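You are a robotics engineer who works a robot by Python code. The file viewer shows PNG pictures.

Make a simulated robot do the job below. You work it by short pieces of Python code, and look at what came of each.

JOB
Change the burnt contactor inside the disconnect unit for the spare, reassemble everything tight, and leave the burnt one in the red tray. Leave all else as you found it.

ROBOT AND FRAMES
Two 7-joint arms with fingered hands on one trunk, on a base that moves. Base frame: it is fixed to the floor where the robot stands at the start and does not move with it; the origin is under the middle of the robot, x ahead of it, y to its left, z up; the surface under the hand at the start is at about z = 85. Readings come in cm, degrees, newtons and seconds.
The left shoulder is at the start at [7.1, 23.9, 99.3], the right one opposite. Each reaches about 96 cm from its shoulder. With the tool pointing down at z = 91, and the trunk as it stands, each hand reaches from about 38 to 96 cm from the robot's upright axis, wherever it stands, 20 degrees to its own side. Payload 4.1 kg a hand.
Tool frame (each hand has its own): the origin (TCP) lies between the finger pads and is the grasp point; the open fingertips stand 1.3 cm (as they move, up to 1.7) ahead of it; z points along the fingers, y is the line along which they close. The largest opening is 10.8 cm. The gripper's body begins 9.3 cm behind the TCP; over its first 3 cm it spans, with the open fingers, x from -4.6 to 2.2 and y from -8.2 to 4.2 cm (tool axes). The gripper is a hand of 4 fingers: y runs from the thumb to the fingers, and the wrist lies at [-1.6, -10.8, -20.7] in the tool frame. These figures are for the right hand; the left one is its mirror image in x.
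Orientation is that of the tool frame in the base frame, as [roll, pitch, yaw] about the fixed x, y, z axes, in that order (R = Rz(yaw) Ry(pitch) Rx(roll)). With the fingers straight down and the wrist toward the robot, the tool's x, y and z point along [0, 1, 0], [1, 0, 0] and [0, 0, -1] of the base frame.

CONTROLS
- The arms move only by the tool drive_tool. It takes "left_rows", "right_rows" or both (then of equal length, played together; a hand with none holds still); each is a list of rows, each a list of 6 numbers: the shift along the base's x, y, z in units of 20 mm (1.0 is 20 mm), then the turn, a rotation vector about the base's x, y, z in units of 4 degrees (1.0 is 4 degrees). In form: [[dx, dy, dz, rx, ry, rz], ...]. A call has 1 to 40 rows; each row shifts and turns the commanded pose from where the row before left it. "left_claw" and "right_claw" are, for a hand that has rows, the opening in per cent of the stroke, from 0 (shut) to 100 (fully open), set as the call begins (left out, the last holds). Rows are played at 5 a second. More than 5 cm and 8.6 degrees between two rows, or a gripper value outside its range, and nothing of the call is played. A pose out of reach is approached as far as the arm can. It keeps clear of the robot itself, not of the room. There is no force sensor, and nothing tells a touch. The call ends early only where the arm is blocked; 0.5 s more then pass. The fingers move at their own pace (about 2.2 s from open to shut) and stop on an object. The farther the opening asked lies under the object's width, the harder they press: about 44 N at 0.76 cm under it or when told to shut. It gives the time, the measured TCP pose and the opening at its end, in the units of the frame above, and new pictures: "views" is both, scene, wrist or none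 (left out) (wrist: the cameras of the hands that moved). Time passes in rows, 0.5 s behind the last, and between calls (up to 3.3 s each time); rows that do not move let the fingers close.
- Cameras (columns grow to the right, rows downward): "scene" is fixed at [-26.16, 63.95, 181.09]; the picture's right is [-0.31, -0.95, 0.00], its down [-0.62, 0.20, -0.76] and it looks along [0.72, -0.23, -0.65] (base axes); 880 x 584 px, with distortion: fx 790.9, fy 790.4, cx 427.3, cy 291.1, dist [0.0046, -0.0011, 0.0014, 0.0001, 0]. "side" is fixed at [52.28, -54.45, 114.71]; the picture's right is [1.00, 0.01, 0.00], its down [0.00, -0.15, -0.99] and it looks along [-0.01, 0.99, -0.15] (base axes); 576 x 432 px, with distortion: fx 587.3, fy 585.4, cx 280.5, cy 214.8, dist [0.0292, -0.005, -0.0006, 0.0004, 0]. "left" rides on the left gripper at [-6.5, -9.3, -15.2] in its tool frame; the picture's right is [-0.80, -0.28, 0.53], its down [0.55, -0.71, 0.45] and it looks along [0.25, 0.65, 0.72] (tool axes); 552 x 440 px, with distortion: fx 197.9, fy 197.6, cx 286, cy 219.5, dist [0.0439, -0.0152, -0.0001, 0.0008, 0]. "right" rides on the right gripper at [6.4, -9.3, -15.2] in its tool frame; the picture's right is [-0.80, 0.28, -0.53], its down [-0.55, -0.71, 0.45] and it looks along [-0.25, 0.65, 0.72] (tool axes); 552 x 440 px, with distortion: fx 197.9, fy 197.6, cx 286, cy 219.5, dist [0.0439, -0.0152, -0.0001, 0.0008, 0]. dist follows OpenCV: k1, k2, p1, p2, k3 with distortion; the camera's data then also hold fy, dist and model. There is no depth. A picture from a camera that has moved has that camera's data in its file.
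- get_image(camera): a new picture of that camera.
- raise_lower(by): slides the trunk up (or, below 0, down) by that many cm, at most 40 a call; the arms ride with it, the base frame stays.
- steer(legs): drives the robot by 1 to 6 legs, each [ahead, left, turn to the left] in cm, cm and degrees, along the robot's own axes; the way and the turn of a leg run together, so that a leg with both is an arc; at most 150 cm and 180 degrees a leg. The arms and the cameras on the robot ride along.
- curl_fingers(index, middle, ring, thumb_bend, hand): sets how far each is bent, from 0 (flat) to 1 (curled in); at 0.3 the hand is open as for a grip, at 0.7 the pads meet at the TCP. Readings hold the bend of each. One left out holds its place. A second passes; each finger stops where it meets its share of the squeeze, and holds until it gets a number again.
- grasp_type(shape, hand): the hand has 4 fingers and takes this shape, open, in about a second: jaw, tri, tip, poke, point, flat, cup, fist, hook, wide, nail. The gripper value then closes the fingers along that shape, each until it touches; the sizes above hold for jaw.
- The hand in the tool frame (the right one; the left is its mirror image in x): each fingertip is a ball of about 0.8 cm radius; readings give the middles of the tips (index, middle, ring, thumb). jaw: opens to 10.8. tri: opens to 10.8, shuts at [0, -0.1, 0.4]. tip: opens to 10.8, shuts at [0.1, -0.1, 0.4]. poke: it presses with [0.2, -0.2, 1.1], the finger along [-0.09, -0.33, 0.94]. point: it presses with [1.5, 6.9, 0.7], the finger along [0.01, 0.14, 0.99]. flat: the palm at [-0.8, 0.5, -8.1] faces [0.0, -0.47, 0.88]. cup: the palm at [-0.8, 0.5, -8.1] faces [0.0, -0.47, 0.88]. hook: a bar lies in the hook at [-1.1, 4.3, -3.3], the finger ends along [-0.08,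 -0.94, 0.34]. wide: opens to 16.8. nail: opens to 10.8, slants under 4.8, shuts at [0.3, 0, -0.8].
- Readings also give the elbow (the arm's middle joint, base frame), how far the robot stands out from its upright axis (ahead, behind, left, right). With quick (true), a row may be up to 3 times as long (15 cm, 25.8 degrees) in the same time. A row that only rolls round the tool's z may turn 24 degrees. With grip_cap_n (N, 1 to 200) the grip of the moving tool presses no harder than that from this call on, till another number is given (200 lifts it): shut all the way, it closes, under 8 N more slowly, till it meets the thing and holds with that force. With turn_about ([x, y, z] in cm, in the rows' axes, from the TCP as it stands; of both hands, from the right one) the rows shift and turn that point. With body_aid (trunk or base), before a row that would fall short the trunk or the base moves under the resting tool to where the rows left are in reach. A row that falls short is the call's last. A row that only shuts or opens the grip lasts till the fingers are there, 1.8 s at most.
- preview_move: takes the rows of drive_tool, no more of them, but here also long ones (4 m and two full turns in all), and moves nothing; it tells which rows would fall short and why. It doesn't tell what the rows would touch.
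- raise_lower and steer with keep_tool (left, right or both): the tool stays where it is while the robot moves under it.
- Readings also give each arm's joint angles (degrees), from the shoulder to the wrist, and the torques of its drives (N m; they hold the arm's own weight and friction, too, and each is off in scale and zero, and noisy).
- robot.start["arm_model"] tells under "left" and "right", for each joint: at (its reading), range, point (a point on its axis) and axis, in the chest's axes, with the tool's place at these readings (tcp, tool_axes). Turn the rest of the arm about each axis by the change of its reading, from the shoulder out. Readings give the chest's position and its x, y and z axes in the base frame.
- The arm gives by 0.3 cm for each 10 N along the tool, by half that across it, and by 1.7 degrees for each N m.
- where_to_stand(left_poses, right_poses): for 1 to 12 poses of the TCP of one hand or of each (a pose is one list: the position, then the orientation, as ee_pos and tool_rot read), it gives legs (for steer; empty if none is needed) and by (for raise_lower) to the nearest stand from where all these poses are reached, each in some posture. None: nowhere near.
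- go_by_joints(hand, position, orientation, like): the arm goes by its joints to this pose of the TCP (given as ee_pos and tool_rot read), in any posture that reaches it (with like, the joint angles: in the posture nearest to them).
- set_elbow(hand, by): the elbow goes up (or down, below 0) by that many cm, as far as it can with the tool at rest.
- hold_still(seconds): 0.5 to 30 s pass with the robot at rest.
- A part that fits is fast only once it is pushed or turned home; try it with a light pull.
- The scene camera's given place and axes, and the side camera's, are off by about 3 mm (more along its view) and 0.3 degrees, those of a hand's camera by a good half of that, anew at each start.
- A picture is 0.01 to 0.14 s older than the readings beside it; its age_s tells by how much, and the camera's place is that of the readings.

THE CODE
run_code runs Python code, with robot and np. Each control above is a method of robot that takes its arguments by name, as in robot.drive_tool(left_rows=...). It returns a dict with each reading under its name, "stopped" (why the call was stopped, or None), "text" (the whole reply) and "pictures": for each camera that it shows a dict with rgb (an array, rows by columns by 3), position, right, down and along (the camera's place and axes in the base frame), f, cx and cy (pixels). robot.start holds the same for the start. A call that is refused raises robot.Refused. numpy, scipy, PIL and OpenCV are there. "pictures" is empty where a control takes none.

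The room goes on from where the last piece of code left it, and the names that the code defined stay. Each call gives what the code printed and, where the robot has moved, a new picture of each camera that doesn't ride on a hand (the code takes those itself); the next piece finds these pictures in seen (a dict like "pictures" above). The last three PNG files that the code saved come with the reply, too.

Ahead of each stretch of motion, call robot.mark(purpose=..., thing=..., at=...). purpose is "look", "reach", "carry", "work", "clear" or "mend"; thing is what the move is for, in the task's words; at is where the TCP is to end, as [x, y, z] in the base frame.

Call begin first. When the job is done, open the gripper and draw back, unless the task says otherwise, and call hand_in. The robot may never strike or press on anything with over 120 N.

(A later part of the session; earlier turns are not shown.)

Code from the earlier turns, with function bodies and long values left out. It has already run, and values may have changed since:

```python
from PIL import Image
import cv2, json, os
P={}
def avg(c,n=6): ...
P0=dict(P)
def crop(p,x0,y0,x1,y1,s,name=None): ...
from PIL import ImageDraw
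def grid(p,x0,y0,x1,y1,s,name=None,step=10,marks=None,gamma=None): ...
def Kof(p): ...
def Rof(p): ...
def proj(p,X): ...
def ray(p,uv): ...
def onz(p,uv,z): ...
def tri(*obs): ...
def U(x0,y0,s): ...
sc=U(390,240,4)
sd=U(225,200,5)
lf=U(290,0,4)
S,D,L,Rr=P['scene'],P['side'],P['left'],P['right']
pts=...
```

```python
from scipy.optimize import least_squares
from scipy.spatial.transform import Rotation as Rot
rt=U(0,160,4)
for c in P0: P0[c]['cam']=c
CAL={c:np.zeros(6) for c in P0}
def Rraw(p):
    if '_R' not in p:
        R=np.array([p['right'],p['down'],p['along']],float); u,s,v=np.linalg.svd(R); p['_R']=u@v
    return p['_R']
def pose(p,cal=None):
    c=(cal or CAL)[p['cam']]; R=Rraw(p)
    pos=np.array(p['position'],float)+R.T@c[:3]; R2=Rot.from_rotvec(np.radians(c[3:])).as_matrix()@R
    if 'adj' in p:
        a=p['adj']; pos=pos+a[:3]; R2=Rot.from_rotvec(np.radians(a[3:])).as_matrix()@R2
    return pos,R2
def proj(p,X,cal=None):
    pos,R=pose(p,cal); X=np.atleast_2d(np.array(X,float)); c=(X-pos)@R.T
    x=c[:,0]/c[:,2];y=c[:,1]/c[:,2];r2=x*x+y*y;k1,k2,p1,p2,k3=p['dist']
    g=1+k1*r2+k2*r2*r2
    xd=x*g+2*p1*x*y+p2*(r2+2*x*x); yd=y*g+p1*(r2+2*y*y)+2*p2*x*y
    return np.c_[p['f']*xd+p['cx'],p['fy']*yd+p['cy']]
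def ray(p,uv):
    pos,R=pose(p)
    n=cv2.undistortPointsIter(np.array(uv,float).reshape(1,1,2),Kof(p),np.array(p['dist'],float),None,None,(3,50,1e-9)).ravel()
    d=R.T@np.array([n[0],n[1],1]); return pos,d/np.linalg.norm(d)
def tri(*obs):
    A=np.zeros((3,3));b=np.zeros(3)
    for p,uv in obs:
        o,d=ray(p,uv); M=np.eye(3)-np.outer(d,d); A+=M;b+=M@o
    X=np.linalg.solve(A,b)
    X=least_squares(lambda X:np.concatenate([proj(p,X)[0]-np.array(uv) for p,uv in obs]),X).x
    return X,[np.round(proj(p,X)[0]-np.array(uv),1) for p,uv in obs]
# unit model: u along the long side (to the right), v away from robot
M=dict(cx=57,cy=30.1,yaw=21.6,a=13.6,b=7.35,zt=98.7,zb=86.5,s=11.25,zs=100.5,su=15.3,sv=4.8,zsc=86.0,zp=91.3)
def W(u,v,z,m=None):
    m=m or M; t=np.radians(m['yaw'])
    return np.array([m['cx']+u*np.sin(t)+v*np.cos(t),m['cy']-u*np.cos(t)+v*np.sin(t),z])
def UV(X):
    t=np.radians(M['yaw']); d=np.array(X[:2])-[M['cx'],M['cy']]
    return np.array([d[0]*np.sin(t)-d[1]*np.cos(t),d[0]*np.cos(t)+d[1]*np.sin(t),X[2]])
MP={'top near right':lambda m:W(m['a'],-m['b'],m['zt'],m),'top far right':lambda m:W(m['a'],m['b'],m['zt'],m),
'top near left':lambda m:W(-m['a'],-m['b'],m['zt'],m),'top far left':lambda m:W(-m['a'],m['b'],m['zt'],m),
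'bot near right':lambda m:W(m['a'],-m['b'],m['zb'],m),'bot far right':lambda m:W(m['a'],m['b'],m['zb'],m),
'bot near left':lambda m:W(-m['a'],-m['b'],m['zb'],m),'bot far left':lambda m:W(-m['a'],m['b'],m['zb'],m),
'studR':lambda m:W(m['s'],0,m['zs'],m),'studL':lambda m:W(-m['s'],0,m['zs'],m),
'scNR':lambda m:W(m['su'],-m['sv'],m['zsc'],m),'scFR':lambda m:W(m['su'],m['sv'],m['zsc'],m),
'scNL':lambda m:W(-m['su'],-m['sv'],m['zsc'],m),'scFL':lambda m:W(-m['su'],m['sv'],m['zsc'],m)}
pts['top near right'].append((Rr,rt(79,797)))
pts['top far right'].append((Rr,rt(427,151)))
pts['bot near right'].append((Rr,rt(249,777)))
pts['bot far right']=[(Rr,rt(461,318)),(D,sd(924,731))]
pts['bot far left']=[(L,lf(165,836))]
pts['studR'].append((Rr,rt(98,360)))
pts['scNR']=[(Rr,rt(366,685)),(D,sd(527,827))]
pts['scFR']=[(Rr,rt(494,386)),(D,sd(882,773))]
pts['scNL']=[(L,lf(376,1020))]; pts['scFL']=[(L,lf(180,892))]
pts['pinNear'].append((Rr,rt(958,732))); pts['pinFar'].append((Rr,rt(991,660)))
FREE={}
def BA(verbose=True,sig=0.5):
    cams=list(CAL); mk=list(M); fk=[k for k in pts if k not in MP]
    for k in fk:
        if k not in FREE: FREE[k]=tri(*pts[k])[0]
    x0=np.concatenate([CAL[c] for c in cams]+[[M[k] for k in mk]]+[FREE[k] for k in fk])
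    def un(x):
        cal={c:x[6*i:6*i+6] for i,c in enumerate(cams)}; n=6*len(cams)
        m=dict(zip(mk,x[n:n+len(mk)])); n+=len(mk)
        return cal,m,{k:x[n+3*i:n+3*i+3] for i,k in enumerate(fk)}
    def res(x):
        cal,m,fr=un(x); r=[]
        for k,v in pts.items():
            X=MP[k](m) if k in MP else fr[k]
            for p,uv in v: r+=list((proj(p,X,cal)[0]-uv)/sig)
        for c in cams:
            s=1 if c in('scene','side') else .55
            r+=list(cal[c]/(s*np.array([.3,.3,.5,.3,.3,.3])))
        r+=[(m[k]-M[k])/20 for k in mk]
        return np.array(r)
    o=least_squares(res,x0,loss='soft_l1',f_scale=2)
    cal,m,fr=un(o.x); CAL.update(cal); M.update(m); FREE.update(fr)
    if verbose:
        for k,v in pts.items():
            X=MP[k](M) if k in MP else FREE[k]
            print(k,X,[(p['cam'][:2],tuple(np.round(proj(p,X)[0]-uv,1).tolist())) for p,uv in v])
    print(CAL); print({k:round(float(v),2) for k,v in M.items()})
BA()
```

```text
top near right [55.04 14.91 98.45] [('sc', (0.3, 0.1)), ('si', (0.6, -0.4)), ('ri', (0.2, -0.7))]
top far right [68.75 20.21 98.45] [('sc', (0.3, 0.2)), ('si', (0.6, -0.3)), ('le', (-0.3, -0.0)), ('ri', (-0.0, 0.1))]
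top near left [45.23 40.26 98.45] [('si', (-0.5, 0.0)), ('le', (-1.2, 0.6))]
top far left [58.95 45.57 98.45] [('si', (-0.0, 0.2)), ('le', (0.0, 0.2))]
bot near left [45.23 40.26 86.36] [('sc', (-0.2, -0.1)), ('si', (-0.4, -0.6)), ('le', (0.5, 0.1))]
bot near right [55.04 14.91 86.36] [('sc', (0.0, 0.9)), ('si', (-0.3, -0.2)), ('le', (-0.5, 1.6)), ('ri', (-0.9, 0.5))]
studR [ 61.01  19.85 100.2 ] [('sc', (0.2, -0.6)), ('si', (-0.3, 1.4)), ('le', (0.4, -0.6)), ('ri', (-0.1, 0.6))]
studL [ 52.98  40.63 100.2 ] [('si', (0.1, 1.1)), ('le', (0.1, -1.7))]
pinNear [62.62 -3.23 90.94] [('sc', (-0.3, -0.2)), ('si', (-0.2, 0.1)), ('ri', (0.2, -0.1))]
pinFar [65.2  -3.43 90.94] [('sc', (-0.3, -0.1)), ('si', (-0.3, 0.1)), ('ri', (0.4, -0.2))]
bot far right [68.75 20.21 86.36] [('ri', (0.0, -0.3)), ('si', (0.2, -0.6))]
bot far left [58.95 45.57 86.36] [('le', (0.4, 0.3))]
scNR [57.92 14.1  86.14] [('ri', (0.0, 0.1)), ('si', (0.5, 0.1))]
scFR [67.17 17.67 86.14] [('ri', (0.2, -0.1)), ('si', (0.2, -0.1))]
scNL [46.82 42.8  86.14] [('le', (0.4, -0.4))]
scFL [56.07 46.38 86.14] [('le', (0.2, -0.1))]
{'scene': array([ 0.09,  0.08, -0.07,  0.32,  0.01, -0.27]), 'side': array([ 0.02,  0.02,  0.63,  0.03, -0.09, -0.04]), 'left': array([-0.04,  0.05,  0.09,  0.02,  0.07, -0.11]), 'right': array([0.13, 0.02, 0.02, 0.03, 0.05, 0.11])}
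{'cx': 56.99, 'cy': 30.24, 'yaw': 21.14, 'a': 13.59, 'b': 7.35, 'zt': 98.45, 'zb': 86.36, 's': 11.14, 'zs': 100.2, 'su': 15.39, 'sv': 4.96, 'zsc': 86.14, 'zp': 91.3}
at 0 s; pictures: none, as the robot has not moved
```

```python
ZT=85.1
def ortho(p,z,x0,x1,y0,y1,s,name=None,step=5):
    ys=np.arange(y1,y0,-1/s); xs=np.arange(x1,x0,-1/s)
    Y,X=np.meshgrid(ys,xs); uv=proj(p,np.c_[X.ravel(),Y.ravel(),np.full(X.size,z)]).astype(np.float32)
    im=cv2.remap(p['rgb'],uv[:,0].reshape(X.shape),uv[:,1].reshape(X.shape),cv2.INTER_CUBIC)
    im=Image.fromarray(im); d=ImageDraw.Draw(im)
    for y in np.arange(np.ceil(y0/step)*step,y1,step):
        d.line([(y1-y)*s,0,(y1-y)*s,8],fill=(0,255,255)); d.text(((y1-y)*s+2,8),'%g'%y,fill=(0,255,255))
    for x in np.arange(np.ceil(x0/step)*step,x1,step):
        d.line([0,(x1-x)*s,8,(x1-x)*s],fill=(0,255,255)); d.text((10,(x1-x)*s-5),'%g'%x,fill=(0,255,255))
        for y in np.arange(np.ceil(y0/step)*step,y1,step): d.ellipse([(y1-y)*s-1,(x1-x)*s-1,(y1-y)*s+1,(x1-x)*s+1],fill=(0,255,255))
    if name: im.save(name)
    return im
ortho(S,ZT,10,125,-40,110,8,'a.png',10)
AM=robot.start['arm_model']
ST=dict(robot.start)
def Rrpy(r): return Rot.from_euler('xyz',r,degrees=True).as_matrix()
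def rpy(R): return Rot.from_matrix(R).as_euler('xyz',degrees=True)
def rod(a,t):
    K=np.array([[0,-a[2],a[1]],[a[2],0,-a[0]],[-a[1],a[0],0]]); return np.eye(3)+np.sin(t)*K+(1-np.cos(t))*K@K
for h in AM:
    AM[h]['ax']=np.array(AM[h]['axis'])/np.linalg.norm(AM[h]['axis'],axis=1)[:,None]; AM[h]['pt']=np.array(AM[h]['point']); AM[h]['rg']=np.array(AM[h]['range'])
def fk(h,q,full=False,chest=None):
    m=AM[h]; C=np.array(ST['chest axes']).T; c=np.array(ST['chest position'] if chest is None else chest,float)
    R=C.copy(); t=c.copy(); ps=[];ax=[]
    for i in range(7):
        ps.append(R@m['pt'][i]+t); ax.append(R@m['ax'][i])
        Ri=rod(m['ax'][i],np.radians(q[i]-m['at'][i])); t=t+R@(m['pt'][i]-Ri@m['pt'][i]); R=R@Ri
    p=R@np.array(m['tcp'])+t; Rt=R@np.array(m['tool_axes']).T
    return (p,Rt,np.array(ps),np.array(ax)) if full else (p,Rt)
def jac(h,q,chest=None):
    p,R,ps,ax=fk(h,q,True,chest); return p,R,np.vstack([np.cross(ax,p-ps).T,ax.T])
def ik(h,p,R,q0,chest=None,n=60,mid=0.02):
    q=np.array(q0,float); rg=AM[h]['rg']; w=np.array([1,1,1,20,20,20.])
    for i in range(n):
        pp,RR,J=jac(h,q,chest); e=np.r_[p-pp,Rot.from_matrix(R@RR.T).as_rotvec()]*w; J=J*w[:,None]
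        Jp=J.T@np.linalg.inv(J@J.T+0.5*np.eye(6)); dq=Jp@e
        g=-((q-rg.mean(1))/((rg[:,1]-rg[:,0])/2))**7*mid
        dq+=(np.eye(7)-np.linalg.pinv(J)@J)@g
        dq*=min(1,0.3/np.abs(dq).max()) if np.abs(dq).max()>0 else 1
        q=np.clip(q+np.degrees(dq),rg[:,0]+1,rg[:,1]-1)
        if np.linalg.norm(e)<0.01 and i>3: break
    return q,np.linalg.norm(e)
def Rd(yaw,tilt=0,side=0):
    # fingers down; yaw = heading of the tool's y (thumb->fingers); tilt about tool x, side about tool y
    return Rrpy([180,0,90+yaw])@Rot.from_euler('xy',[tilt,side],degrees=True).as_matrix()
for h in ['left','right']:
    print(fk(h,ST[h+'_joint angles'])[0],ST[h+'_ee_pos'])
for h,X in [('left',W(-11.2,0,100)),('right',W(11.2,0,100)),('left',W(11.2,0,100)),('right',W(-11.2,0,100))]:
    print(h,X)
    for sgn in (1,-1):
        q=ST[h+'_joint angles']
        for y in range(0,200,15):
            q,e=ik(h,X,Rd(sgn*y),q)
            if e>0.3: break
            print('  ',sgn*y,q.round(0),fk(h,q,True)[2][3].round(0))
```

```text
[ 44.41  50.3  102.43] [44.73, 50.5, 101.94]
[ 67.08   2.12 109.11] [67.37, 2.33, 108.8]
left [ 52.95  40.68 100.  ]
   0 [  2. 128.   9. 125. 101. -48.  47.] [ 10.  54. 124.]
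   15 [ -0. 135.   8. 127.  95. -49.  67.] [ 10.  51. 127.]
   30 [ -4. 141.   9. 128.  94. -53.  85.] [ 11.  48. 129.]
   45 [ -8. 146.  13. 126.  96. -59.  99.] [ 13.  45. 131.]
   60 [-15. 146.  22. 123.  99. -71. 111.] [ 16.  45. 130.]
   75 [-23. 146.  32. 119. 103. -83. 123.] [ 19.  45. 129.]
   90 [-32. 146.  41. 113. 107. -94. 135.] [ 21.  45. 128.]
   105 [ -40.  146.   50.  107.  112. -104.  147.] [ 24.  45. 126.]
   0 [  2. 128.   9. 125. 101. -48.  47.] [ 10.  54. 124.]
   -15 [ -1. 123.  14. 121. 111. -49.  24.] [ 10.  56. 121.]
   -30 [ -8. 122.  23. 114. 124. -51.  -0.] [ 11.  56. 120.]
   -45 [-19. 123.  32. 106. 138. -56. -24.] [ 13.  56. 120.]
   -60 [-29. 126.  40.  97. 149. -63. -45.] [ 15.  54. 121.]
   -75 [-38. 130.  46.  89. 157. -73. -63.] [ 18.  53. 121.]
   -90 [-45. 134.  52.  82. 161. -83. -78.] [ 21.  52. 122.]
   -105 [-51. 138.  56.  75. 162. -94. -90.] [ 23.  50. 121.]
   -120 [ -55.  142.   60.   71.  161. -103. -102.] [ 26.  49. 121.]
   -135 [ -58.  145.   63.   68.  158. -111. -114.] [ 28.  47. 121.]
right [ 61.03  19.79 100.  ]
   0 [ 115.   16.  -71.   63. -104.   89. -109.] [ 43. -14. 117.]
   15 [ 112.   19.  -69.   66. -103.   82. -122.] [ 44. -17. 116.]
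   30 [ 108.   21.  -66.   67. -100.   76. -138.] [ 45. -19. 115.]
   45 [ 105.   22.  -63.   66.  -95.   72. -156.] [ 46. -20. 113.]
   0 [ 115.   16.  -71.   63. -104.   89. -109.] [ 43. -14. 117.]
   -15 [ 118.   12.  -73.   56. -104.   96.  -98.] [ 42. -11. 118.]
   -30 [ 120.    7.  -75.   48. -103.  102.  -89.] [ 41.  -8. 118.]
   -45 [ 122.    1.  -77.   36. -102.  109.  -83.] [ 39.  -4. 117.]
   -60 [125.  -8. -83.  17. -97. 114. -80.] [ 36.   1. 115.]
left [ 61.03  19.79 100.  ]
right [ 52.95  40.68 100.  ]
at 0 s; pictures: a.png
```

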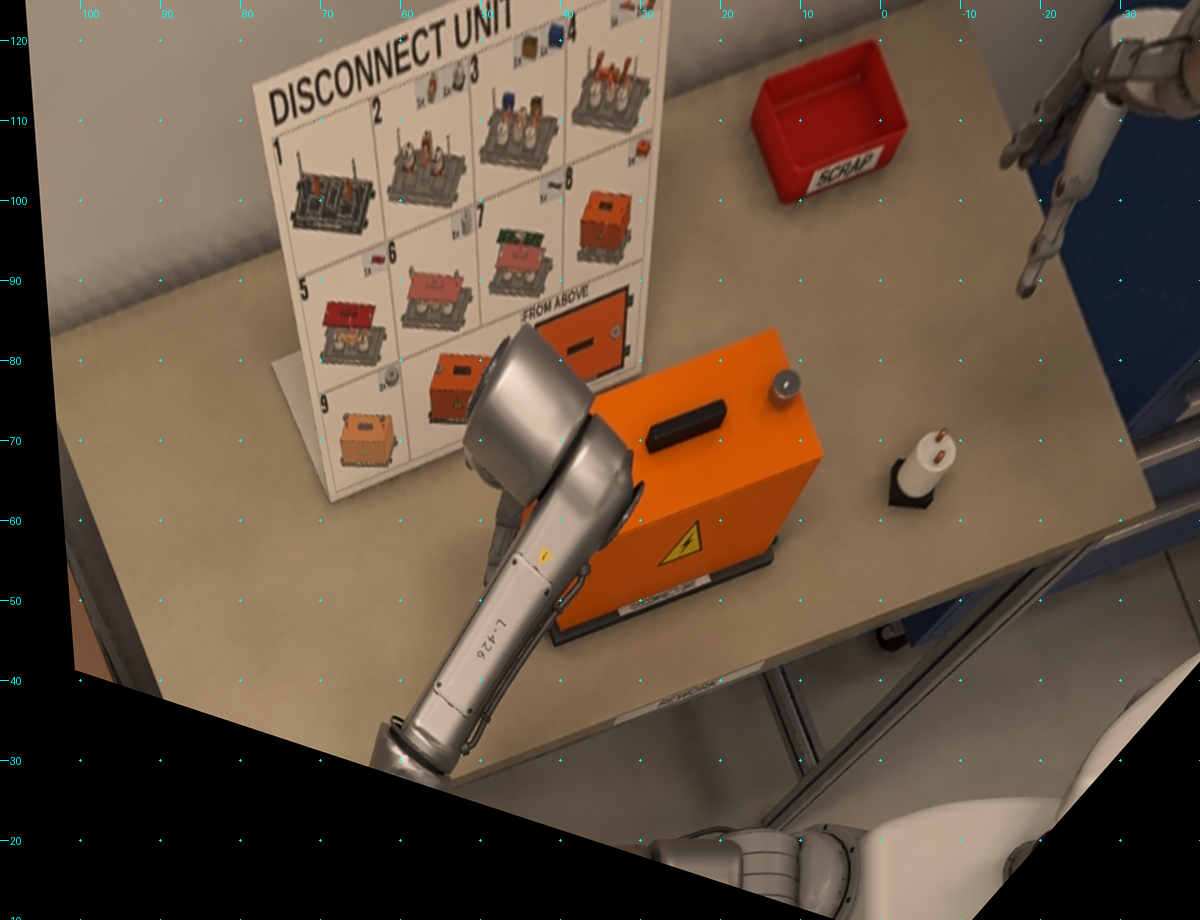

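```python
def fk(h,q,full=False,chest=None):
    m=AM[h]
    if chest is None: C=np.array(ST['chest axes']).T; c=np.array(ST['chest position'],float)
    else: C=rod([0,0,1],np.radians(chest[3])); c=np.array(chest[:3],float)
    R=C.copy(); t=c.copy(); ps=[];ax=[]
    for i in range(7):
        ps.append(R@m['pt'][i]+t); ax.append(R@m['ax'][i])
        Ri=rod(m['ax'][i],np.radians(q[i]-m['at'][i])); t=t+R@(m['pt'][i]-Ri@m['pt'][i]); R=R@Ri
    p=R@np.array(m['tcp'])+t; Rt=R@np.array(m['tool_axes']).T
    return (p,Rt,np.array(ps),np.array(ax)) if full else (p,Rt)
def ik(h,p,R,q0,chest=None,n=60,mid=0.05):
    q=np.array(q0,float); rg=AM[h]['rg']; w=np.array([1,1,1,20,20,20.])
    for i in range(n):
        pp,RR,J=jac(h,q,chest); e=np.r_[p-pp,Rot.from_matrix(R@RR.T).as_rotvec()]*w; J=J*w[:,None]
        s=(q-rg.mean(1))/((rg[:,1]-rg[:,0])/2)
        Wq=np.diag(np.clip(1.02-s**6,0.03,1))
        Jp=Wq@J.T@np.linalg.inv(J@J.T*0+J@Wq@J.T+0.3*np.eye(6)); dq=Jp@e
        if i<n-10: dq+=(np.eye(7)-np.linalg.pinv(J)@J)@(-s**7*mid)
        m_=np.abs(dq).max(); dq*=min(1,0.25/m_) if m_>0 else 1
        q=np.clip(q+np.degrees(dq),rg[:,0]+2,rg[:,1]-2)
        if np.linalg.norm(e)<0.05 and i>3: break
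    return q,np.linalg.norm(e)
def yawrange(h,X,q0,chest,y0):
    q,e=ik(h,X,Rd(y0),q0,chest,n=150)
    if e>.3: return None
    out=[]
    for sgn in (-1,1):
        qq=q.copy(); last=(y0,qq)
        for y in range(10,200,10):
            qq,e=ik(h,X,Rd(y0+sgn*y),qq,chest,n=30)
            if e>0.3: break
            last=(y0+sgn*y,qq)
        out.append(last)
    return out[0][0],out[1][0],q.round(0),out[0][1].round(0),out[1][1].round(0)
qR0=ST['right_joint angles']; qL0=ST['left_joint angles']
qRf=[qR0[0],qR0[1],qR0[2],qR0[3],qR0[4]+180,-qR0[5],qR0[6]+180]
for ch in [(0.4,.25,99.4,0),(0.4,.25,120,0),(0.4,.25,99.4,21),(0.4,.25,120,21),(7,3,120,21),(7,3,130,21)]:
    print(ch)
    for h,X,q0,n in [('left',W(-11.2,0,100),qL0,'LL'),('right',W(11.2,0,100),qR0,'RR'),('right',W(11.2,0,100),qRf,'RRf'),('right',W(-11.2,0,100),qR0,'RL')]:
        print('  ',n,yawrange(h,X,q0,ch,20))
```

```text
(0.4, 0.25, 99.4, 0)
   LL (-130, 110, array([ -5., 130.,  16., 127.,  91., -57.,  74.]), array([ -59.,  143.,   66.,   69.,  157., -109., -109.]), array([ -46.,  145.,   58.,  104.,  112., -110.,  152.]))
   RR (-60, 50, array([ 110.,   20.,  -67.,   67., -103.,   80., -127.]), array([125.,  -8., -90.,  16., -90., 113., -80.]), array([ 104.,   22.,  -62.,   65.,  -92.,   71., -162.]))
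   RRf (-70, 130, array([108.,  21., -70.,  91.,  72., -83.,  75.]), array([ 130.,  -14., -105.,   27.,  117., -113.,  124.]), array([ 109.,    3.,  -46.,   32.,  115., -101.,  -67.]))
   RL (10, 50, array([ 126.,  -15.,  -63.,   22., -101.,   78., -134.]), array([ 130.,  -20.,  -64.,   11., -101.,   81., -130.]), array([ 118.,   -9.,  -59.,   31.,  -94.,   69., -163.]))
(0.4, 0.25, 120, 0)
   LL (-170, 100, array([ 21.,  81., -23., 137.,  47., -84.,  77.]), array([  72.,   73.,  -67.,   95.,  123., -113., -127.]), array([  78.,   77.,  -81.,  126.,   81., -112.,  164.]))
   RR (-70, 60, array([  96.,   16.,  -77.,   76., -117.,   69., -114.]), array([ 106.,  -14.,  -88.,   21., -100.,  107.,  -59.]), array([  90.,   20.,  -76.,   71.,  -94.,   51., -170.]))
   RRf (-80, 140, array([ 91.,  16., -82.,  97.,  52., -75.,  86.]), array([ 107.,  -16.,  -92.,   38.,   95., -111.,  150.]), array([ 93.,   0., -60.,  40., 116., -91., -81.]))
   RL (20, 60, array([ 107.,  -18.,  -74.,   37., -114.,   68., -118.]), array([ 107.,  -18.,  -74.,   37., -114.,   68., -118.]), array([  98.,  -11.,  -71.,   41.,  -99.,   53., -167.]))
(0.4, 0.25, 99.4, 21)
   LL None
   RR (-90, 60, array([ 104.,   47.,  -69.,   88., -103.,   87., -115.]), array([ 129.,   15., -139.,   42.,  -40.,  113.,  -45.]), array([  96.,   51.,  -63.,   85.,  -88.,   71., -161.]))
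   RRf (-100, 170, array([101.,  47., -70., 111.,  73., -91.,  86.]), array([ 131.,   10., -129.,   51.,  149., -113.,  161.]), array([ 103.,   29.,  -63.,   52.,  135., -113.,  -88.]))
   RL (-30, 70, array([ 114.,   15.,  -71.,   57., -105.,   87., -113.]), array([123.,  -6., -84.,  18., -98., 108., -88.]), array([ 104.,   21.,  -63.,   59.,  -91.,   70., -167.]))
(0.4, 0.25, 120, 21)
   LL (-170, 160, array([ 54.,  54., -50., 123.,  44., -89.,  69.]), array([  91.,   39.,  -84.,   71.,  123., -113., -139.]), array([ 120.,   19., -145.,   73.,  154.,  -85.,  170.]))
   RR (-170, 70, array([  90.,   43.,  -78.,   97., -120.,   76., -101.]), array([  95.,   22., -108.,   38.,  -34.,  104.,   39.]), array([  84.,   50.,  -79.,   90.,  -91.,   47., -170.]))
   RRf (-110, 210, array([ 83.,  43., -82., 117.,  50., -83.,  96.]), array([ 120.,    1., -141.,   55.,  160.,  -94.,  170.]), array([  94.,   19.,  -81.,   54.,  125., -113., -132.]))
   RL (-40, 70, array([  99.,   11.,  -80.,   67., -117.,   78.,  -99.]), array([ 105.,  -12.,  -85.,   23., -106.,  103.,  -68.]), array([  92.,   20.,  -77.,   68.,  -99.,   52., -158.]))
(7, 3, 120, 21)
   LL (-170, 140, array([ 51.,  58., -50., 136.,  43., -94.,  77.]), array([  84.,   47.,  -73.,   92.,  124., -112., -124.]), array([ 130.,   23., -142.,  101.,  141.,  -70.,  170.]))
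   RR (-170, 70, array([  91.,   45.,  -78.,  111., -120.,   82.,  -91.]), array([  98.,   32., -106.,   65.,  -35.,   91.,   50.]), array([  87.,   55.,  -82.,  105.,  -99.,   46., -155.]))
   RRf (-100, 210, array([ 83.,  45., -83., 130.,  49., -89., 106.]), array([ 131.,    4., -138.,   82.,  158.,  -79.,  170.]), array([  90.,   29.,  -74.,   80.,  127., -107., -115.]))
   RL (-70, 80, array([ 101.,   12.,  -80.,   80., -117.,   83.,  -88.]), array([ 109.,  -15., -103.,   21.,  -75.,  113.,  -39.]), array([  93.,   24.,  -80.,   81.,  -97.,   49., -158.]))
(7, 3, 130, 21)
   LL (-170, 100, array([ 39.,  53., -54., 131.,  28., -88.,  73.]), array([  75.,   43.,  -75.,   90.,  114., -106., -127.]), array([  77.,   46.,  -87.,  119.,   71., -112.,  168.]))
   RR (-170, 80, array([  83.,   41.,  -84.,  109., -131.,   78.,  -86.]), array([ 84.,  28., -96.,  60., -49.,  91.,  51.]), array([  90.,   50., -103.,   99.,  -91.,   25., -170.]))
   RRf (-50, 210, array([ 74.,  41., -90., 125.,  35., -86., 107.]), array([  84.,   26.,  -89.,  107.,   76., -111.,  170.]), array([  85.,   26.,  -82.,   78.,  121., -100., -121.]))
   RL (-60, 80, array([  93.,    8.,  -86.,   78., -125.,   79.,  -84.]), array([  97.,  -16.,  -89.,   25., -100.,  107.,  -42.]), array([  90.,   20.,  -91.,   79., -101.,   38., -154.]))
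at 0 s; pictures: none, as the robot has not moved
```

```python
LOG=[]
def upd(r,show=True,hands=('left','right')):
    ST.update({k:v for k,v in r.items() if k not in('pictures',)}); LOG.append({k:v for k,v in r.items() if k not in('pictures','text')})
    if r.get('stopped'): print('STOPPED:',r['stopped'])
    if show:
        for h in hands: print(h,'t',r['time_s'],'pos',r[h+'_ee_pos'],'uv',UV(r[h+'_ee_pos']),'rot',r[h+'_tool_rot'],'w',r[h+'_grip_width'],'q',np.round(r[h+'_joint angles']))
    return r
def snap(c,n=1):
    rs=[robot.get_image(camera=c) for i in range(n)]
    p=dict(rs[-1]['pictures'][c]); p['cam']=c
    if n>1: p['rgb']=np.mean([r['pictures'][c]['rgb'].astype(float) for r in rs],0).round().astype(np.uint8)
    for h in('left','right'):
        if h+'_ee_pos' in rs[-1]: p[h]=(np.array(rs[-1][h+'_ee_pos']),Rrpy(rs[-1][h+'_tool_rot']))
        else: p[h]=(np.array(ST[h+'_ee_pos']),Rrpy(ST[h+'_tool_rot']))
    return p
robot.mark(purpose='reach',thing='right thumb nut',at=W(11.2,0,99.7).round(1).tolist())
upd(robot.raise_lower(by=20))
r=upd(robot.steer(legs=[[7,0,21]]))
print(r['text'])
```

```text
left t 2.9 pos [44.79, 50.55, 122.0] uv [-23.35  -4.06 122.  ] rot [-179.9, 0.1, 90.0] w 10.78 q [  2.  88.  42. 125.  92. -97.  34.]
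right t 2.9 pos [67.55, 2.44, 128.53] uv [ 29.73  -0.18 128.53] rot [-179.9, 0.2, 90.0] w 10.74 q [ 113.   37.  -67.   67. -101.   90. -126.]
left t 4.9 pos [30.55, 64.36, 122.0] uv [-41.36 -12.36 122.  ] rot [-179.9, 0.2, 110.9] w 10.78 q [  2.  88.  42. 125.  92. -97.  34.]
right t 4.9 pos [68.81, 27.59, 128.84] uv [  6.73  10.07 128.84] rot [-179.8, 0.2, 110.8] w 10.74 q [ 113.   37.  -67.   67. -101.   90. -126.]
time_s: 4.9
left_ee_pos: [30.55, 64.36, 122.0]
left_tool_rot: [-179.9, 0.2, 110.9]
left_grip_width: 10.78
left_shape: jaw
left_bend: [0.3, 0.3, 0.3, 0.3]
left_fingertips: [[-0.99, 6.07, 0.39], [0.99, 6.22, 0.39], [2.86, 6.2, 0.0], [0.69, -6.06, 0.22]]
left_joint angles: [2.3, 88.0, 41.7, 124.6, 92.2, -96.7, 34.0]
left_joint torques: [11.16, 16.91, 6.74, -1.34, -1.47, 0.35, 0.34]
left_elbow: [-5.98, 62.84, 120.25]
right_ee_pos: [68.81, 27.59, 128.84]
right_tool_rot: [-179.8, 0.2, 110.8]
right_grip_width: 10.74
right_shape: jaw
right_bend: [0.3, 0.3, 0.3, 0.3]
right_fingertips: [[0.87, 6.11, 0.38], [-1.05, 6.15, 0.48], [-2.83, 6.15, -0.01], [-0.73, -6.08, 0.23]]
right_joint angles: [112.7, 36.9, -67.0, 67.1, -100.7, 90.5, -126.0]
right_joint torques: [21.96, 7.89, 8.83, -3.3, -0.22, -0.19, -0.13]
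right_elbow: [56.89, -10.02, 140.01]
trunk travel left (down, up): [-70.0, 24.0]
robot x, y, heading: [6.96, 1.42, 21.0]
stands out: [75.7, 28.9, 69.7, 35.4]
chest position: [7.13, 1.71, 119.29]
chest axes: [[0.9347, 0.3555, -0.0038], [-0.3555, 0.9347, -0.0026], [0.0026, 0.0038, 1.0]]
at 5 s; pictures: scene, side
```

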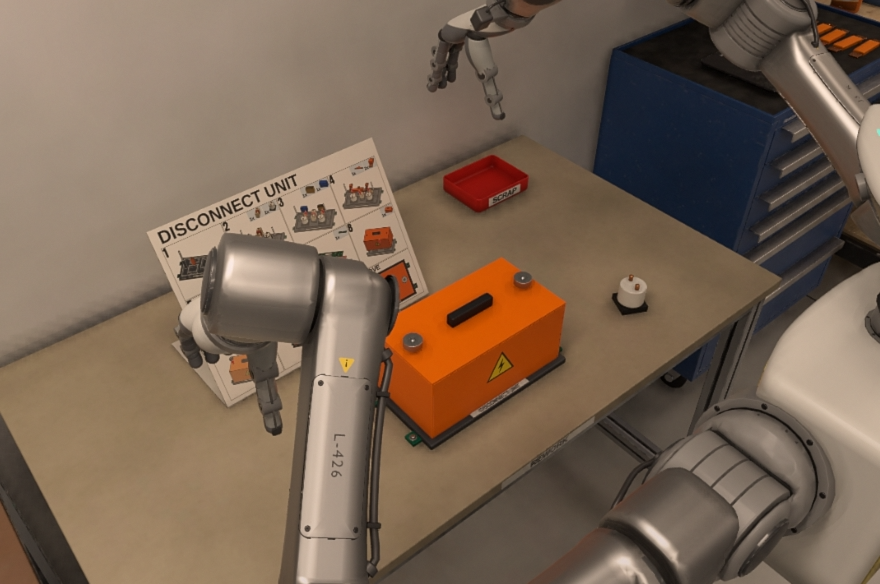

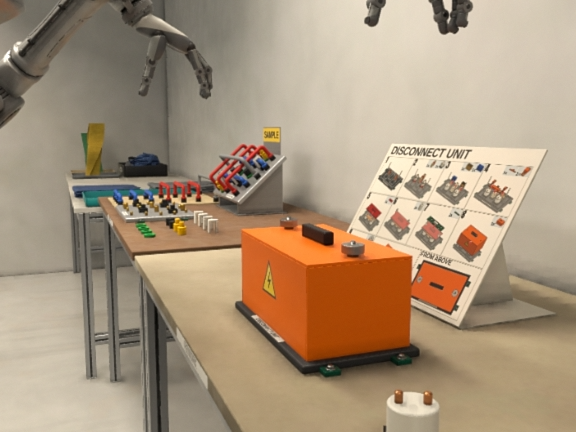

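```python
P1={c:snap(c,3) for c in ['scene','side','left','right']}
allp=np.array([f(M) for f in MP.values()]+list(FREE.values()))
grid(P1['right'],0,0,552,440,2.2,'a.png',20,marks=proj(P1['right'],allp))
grid(P1['left'],0,0,552,440,2.2,'b.png',20,marks=proj(P1['left'],allp))
grid(P1['scene'],370,240,590,460,5,'c.png',20,marks=proj(P1['scene'],allp))
```

```text
Traceback (most recent call last):
  File "code9", line 4, in <module>
    grid(P1['right'],0,0,552,440,2.2,'a.png',20,marks=proj(P1['right'],allp))
                                                      ~~~~^^^^^^^^^^^^^^^^^^
  File "code5", line 19, in proj
    pos,R=pose(p,cal); X=np.atleast_2d(np.array(X,float)); c=(X-pos)@R.T
          ~~~~^^^^^^^
  File "code5", line 13, in pose
    c=(cal or CAL)[p['cam']]; R=Rraw(p)
                                ~~~~^^^
  File "code5", line 10, in Rraw
    R=np.array([p['right'],p['down'],p['along']],float); u,s,v=np.linalg.svd(R); p['_R']=u@v
ValueError: setting an array element with a sequence. The requested array has an inhomogeneous shape after 1 dimensions. The detected shape was (3,) + inhomogeneous part.
at 5 s; pictures: none, as the robot has not moved
```

```python
def snap(c,n=1):
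    rs=[robot.get_image(camera=c) for i in range(n)]
    p=dict(rs[-1]['pictures'][c]); p['cam']=c
    if n>1: p['rgb']=np.mean([r['pictures'][c]['rgb'].astype(float) for r in rs],0).round().astype(np.uint8)
    for h in('left','right'):
        src=rs[-1] if h+'_ee_pos' in rs[-1] else ST
        p['T'+h]=(np.array(src[h+'_ee_pos']),Rrpy(src[h+'_tool_rot'])); p['F'+h]=np.array(src[h+'_fingertips'])
    return p
P1={c:snap(c,3) for c in ['scene','side','left','right']}
grid(P1['right'],0,0,552,440,2.2,'a.png',20,marks=proj(P1['right'],allp))
grid(P1['left'],0,0,552,440,2.2,'b.png',20,marks=proj(P1['left'],allp))
grid(P1['scene'],370,240,590,460,5,'c.png',20,marks=proj(P1['scene'],allp))
print(robot.get_image(camera='left').keys())
```

```text
dict_keys(['stopped', 'text', 'taken', 'pictures'])
at 5 s; pictures: a.png, b.png, c.png
```

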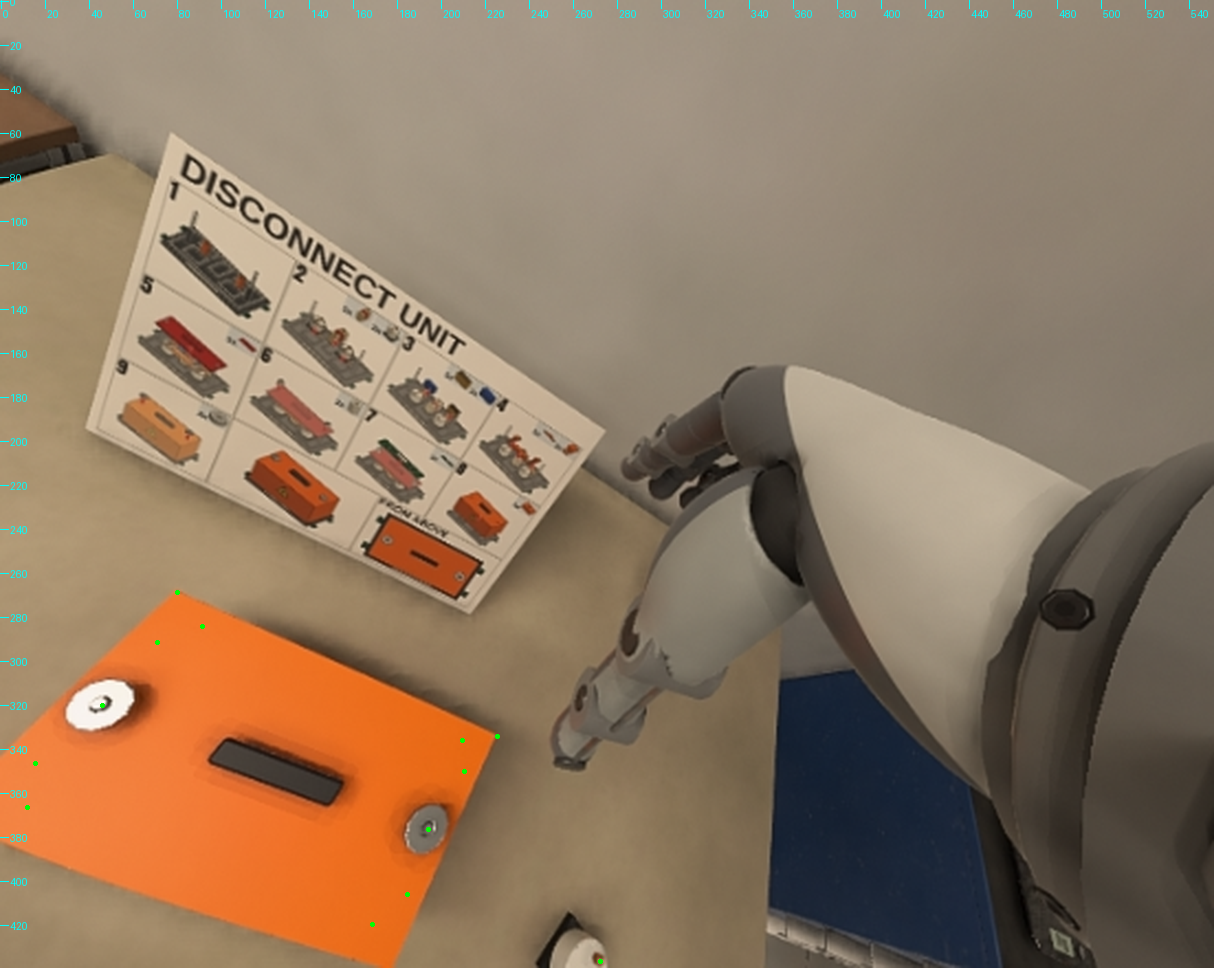

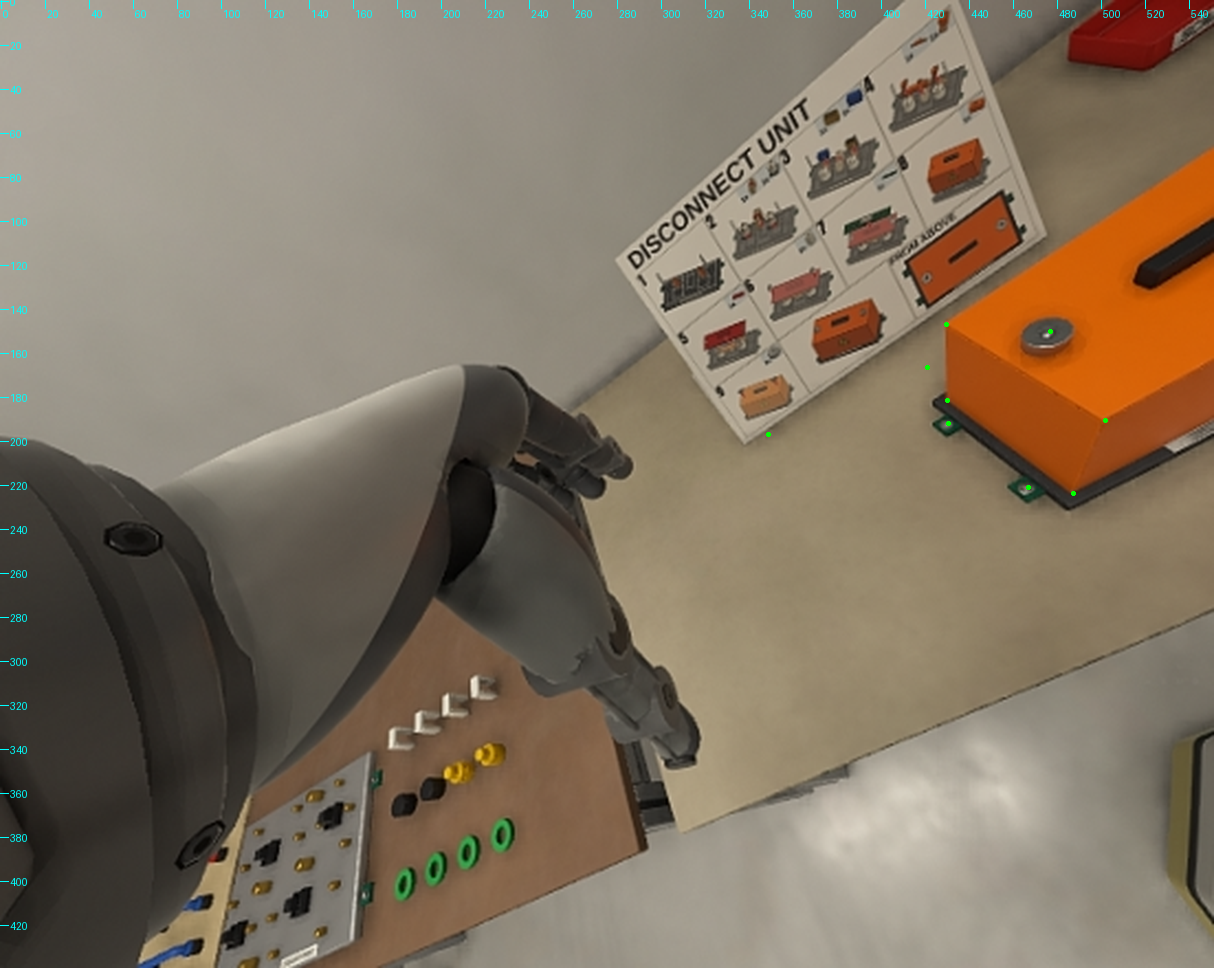

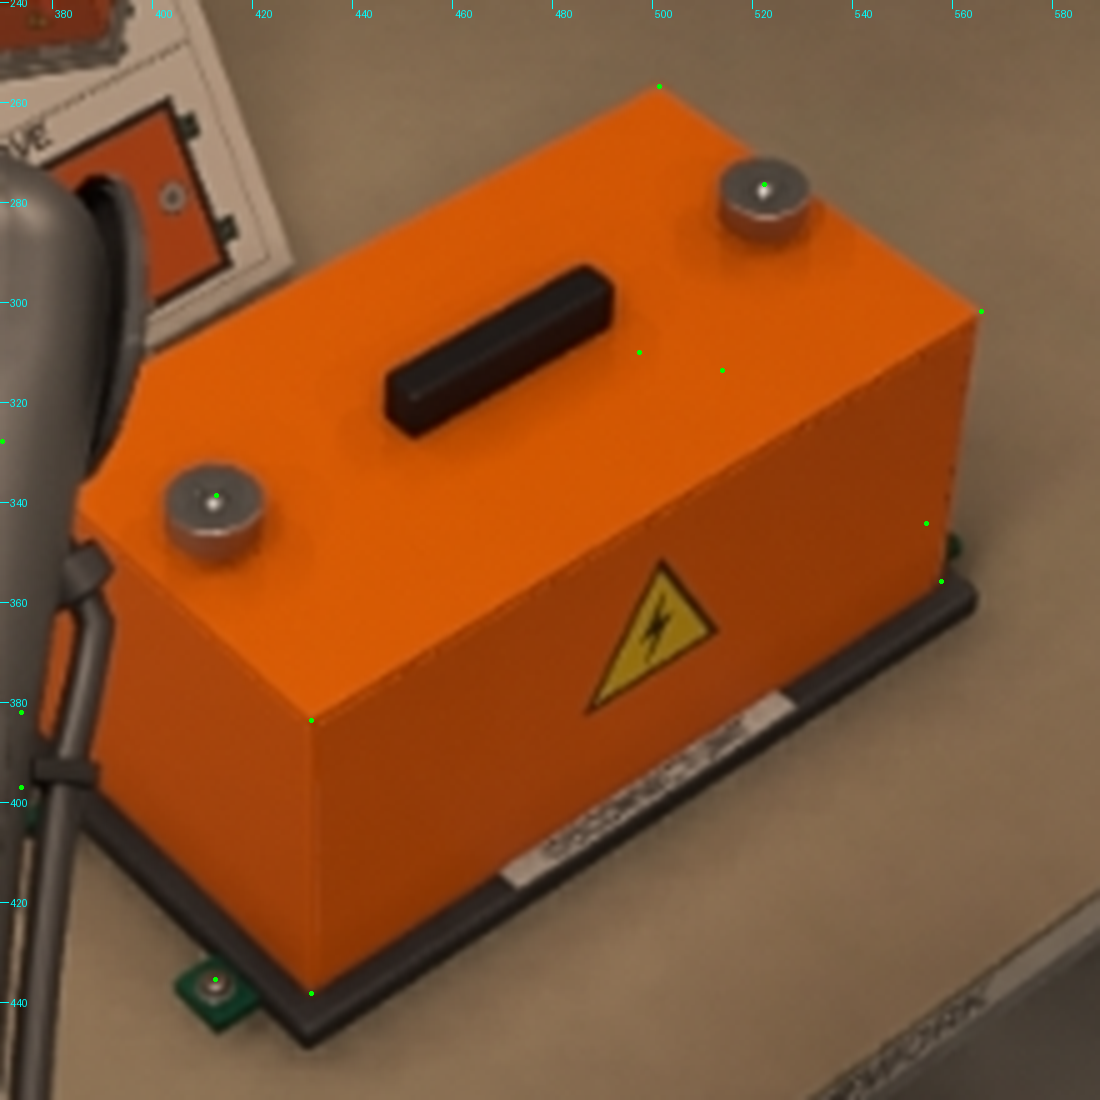

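```python
def Ru(psi,tilt=0,side=0): return Rd(M['yaw']+psi,tilt,side)
def meas(h): return np.array(ST[h+'_ee_pos'],float),Rrpy(ST[h+'_tool_rot'])
CMD={h:meas(h) for h in('left','right')}
def psi_of(R):
    y=R[:,1]; return (np.degrees(np.arctan2(y[1],y[0]))-M['yaw']+180)%360-180
def torows(start,poses):
    p,R=start; rows=[]
    for p2,R2 in poses:
        rows.append(list((p2-p)/2)+list(np.degrees(Rot.from_matrix(R2@R.T).as_rotvec())/4)); p,R=p2,R2
    return [[float(round(x,5)) for x in r] for r in rows]
def path(start,wps,v=4.0,w=8.0,blend=2.0,ease=True):
    """smooth path through waypoints [(p,R[,v])]; v cm/row, w deg/row"""
    p,R=start; ps=[p];qs=[Rot.from_matrix(R).as_quat()]; N=20
    for wp in wps:
        p2,R2=np.array(wp[0],float),wp[1]; vv=wp[2] if len(wp)>2 else v
        rv=Rot.from_matrix(R2@R.T).as_rotvec()
        n=max(np.linalg.norm(p2-p)/vv,np.degrees(np.linalg.norm(rv))/w,0.3); k=int(np.ceil(n*N))
        for i in range(1,k+1):
            ps.append(p+(p2-p)*i/k); q=(Rot.from_rotvec(rv*i/k)*Rot.from_matrix(R)).as_quat()
            qs.append(q if q@qs[-1]>0 else -q)
        p,R=p2,R2
    A=np.c_[np.array(ps),np.array(qs)]; b=max(1,int(blend*N))
    if b>1:
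        A=np.vstack([np.repeat(A[:1],b-1,0),A,np.repeat(A[-1:],b-1,0)])
        A=np.array([np.convolve(A[:,j],np.ones(b)/b,'valid') for j in range(7)]).T
    n=int(np.ceil((len(A)-1)/N)); idx=np.round(np.linspace(0,len(A)-1,n+1)[1:]).astype(int)
    return [(A[i,:3],Rot.from_quat(A[i,3:]).as_matrix()) for i in idx]
def preview(h,poses,start=None):
    r=robot.preview_move(**{h+'_rows':torows(CMD[h],poses)}); print(r['text']); return r
def play(h,poses,claw=None,show=True,**kw):
    r=None
    for i in range(0,len(poses),40):
        ch=poses[i:i+40]; a={h+'_rows':torows(CMD[h],ch)}
        if claw is not None and i==0: a[h+'_claw']=float(claw)
        r=robot.drive_tool(**a,**kw); upd(r,False); CMD[h]=ch[-1]
        if r.get('stopped'): print(r['text']); break
    if show: rep(h)
    return r
def rep(h):
    p,R=meas(h); pc,Rc=CMD[h]
    print(h,'t',ST['time_s'],'uv',UV(p),'psi %.1f'%psi_of(R),'err',UV(p)-UV(pc),'rerr',np.degrees(Rot.from_matrix(R@Rc.T).as_rotvec()),'w',ST[h+'_grip_width'],'q',np.round(ST[h+'_joint angles']))
def go(h,wps,claw=None,v=4.0,w=8.0,blend=2.0,**kw): return play(h,path(CMD[h],wps,v,w,blend),claw,**kw)
def mark(pu,th,at): robot.mark(purpose=pu,thing=th,at=[float(round(x,1)) for x in at])
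X=W(11.15,0,99.6)
for p0 in (-150,-130):
    preview('right',[(X+[0,0,15],Ru(p0/2)),(X+[0,0,6],Ru(p0)),(X,Ru(p0))]+[(X,Ru(a)) for a in range(p0+10,100,10)])
```

```text
right hand would fall short: row 25, 26, 27 (row 25: joint 7 at its end (1 is at the shoulder); short by 0.0 cm and 12.0 degrees; another posture of the arm reaches the last pose; with body_aid the robot looks for a place from which the rows are in reach)
right fingertips at the last pose, as now bent (base frame): [[58.0, 24.9, 99.3], [59.8, 25.6, 99.3], [61.5, 26.3, 99.6], [63.9, 14.1, 99.4]]
right hand would fall short: row 23, 24, 25 (row 23: joint 7 at its end (1 is at the shoulder); short by 0.2 cm and 12.0 degrees; another posture of the arm reaches the last pose; with body_aid the robot looks for a place from which the rows are in reach)
right fingertips at the last pose, as now bent (base frame): [[58.0, 24.9, 99.3], [59.8, 25.6, 99.3], [61.5, 26.3, 99.6], [63.9, 14.1, 99.4]]
at 5 s; pictures: scene, side
```

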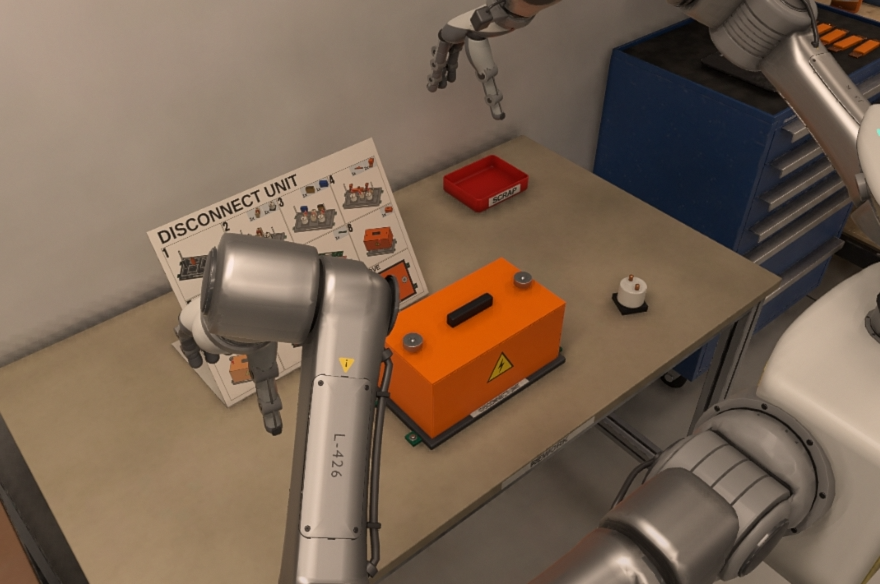

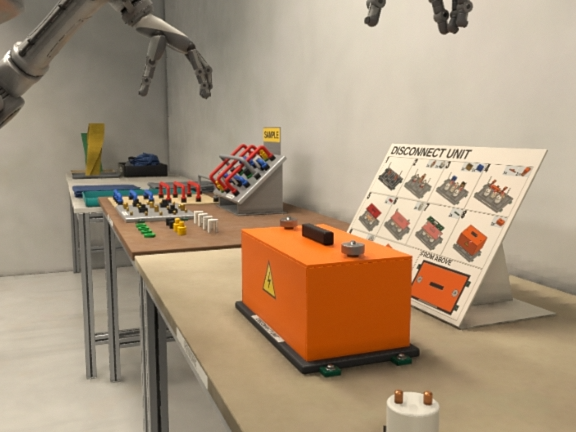

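```python
upd(robot.grasp_type(shape='tri',hand='right'),False); print(ST['right_fingertips'],ST['right_bend'])
go('right',[(W(11.15,1,112),Ru(-85)),(W(11.15,0,104),Ru(-145))],claw=45)
print(ST['right_fingertips'],ST['right_bend'],ST['right_elbow'])
P2={c:snap(c,2) for c in ['side','right']}
def circ(c,r,n=24): a=np.linspace(0,2*np.pi,n,endpoint=False); return np.array(c)+r*np.c_[np.cos(a),np.sin(a),0*a]
mk=np.vstack([allp,circ(W(11.15,0,99.95),1.48,12)])
grid(P2['right'],0,0,552,440,2.2,'a.png',20,marks=proj(P2['right'],mk))
grid(P2['side'],280,130,430,280,7,'b.png',10,marks=proj(P2['side'],mk))
```

```text
[[1.04, 6.08, 0.37], [-1.05, 6.15, 0.48], [-2.75, -0.8, -5.72], [-0.73, -6.08, 0.23]] [0.3, 0.3, 0.94, 0.31]
right t 11.0 uv [ 11.43  -0.09 103.88] psi -144.9 err [ 0.28 -0.09 -0.12] rerr [-0.19  0.25  0.06] w 4.71 q [ 110.   23. -114.   61.  -43.  105.   10.]
[[0.94, 3.15, 0.37], [-0.99, 3.09, 0.55], [-2.7, -0.83, -6.03], [-0.23, -3.23, 0.33]] [0.52, 0.52, 0.95, 0.54] [56.72, -1.87, 134.0]
at 11 s; pictures: scene, side, a.png, b.png
```

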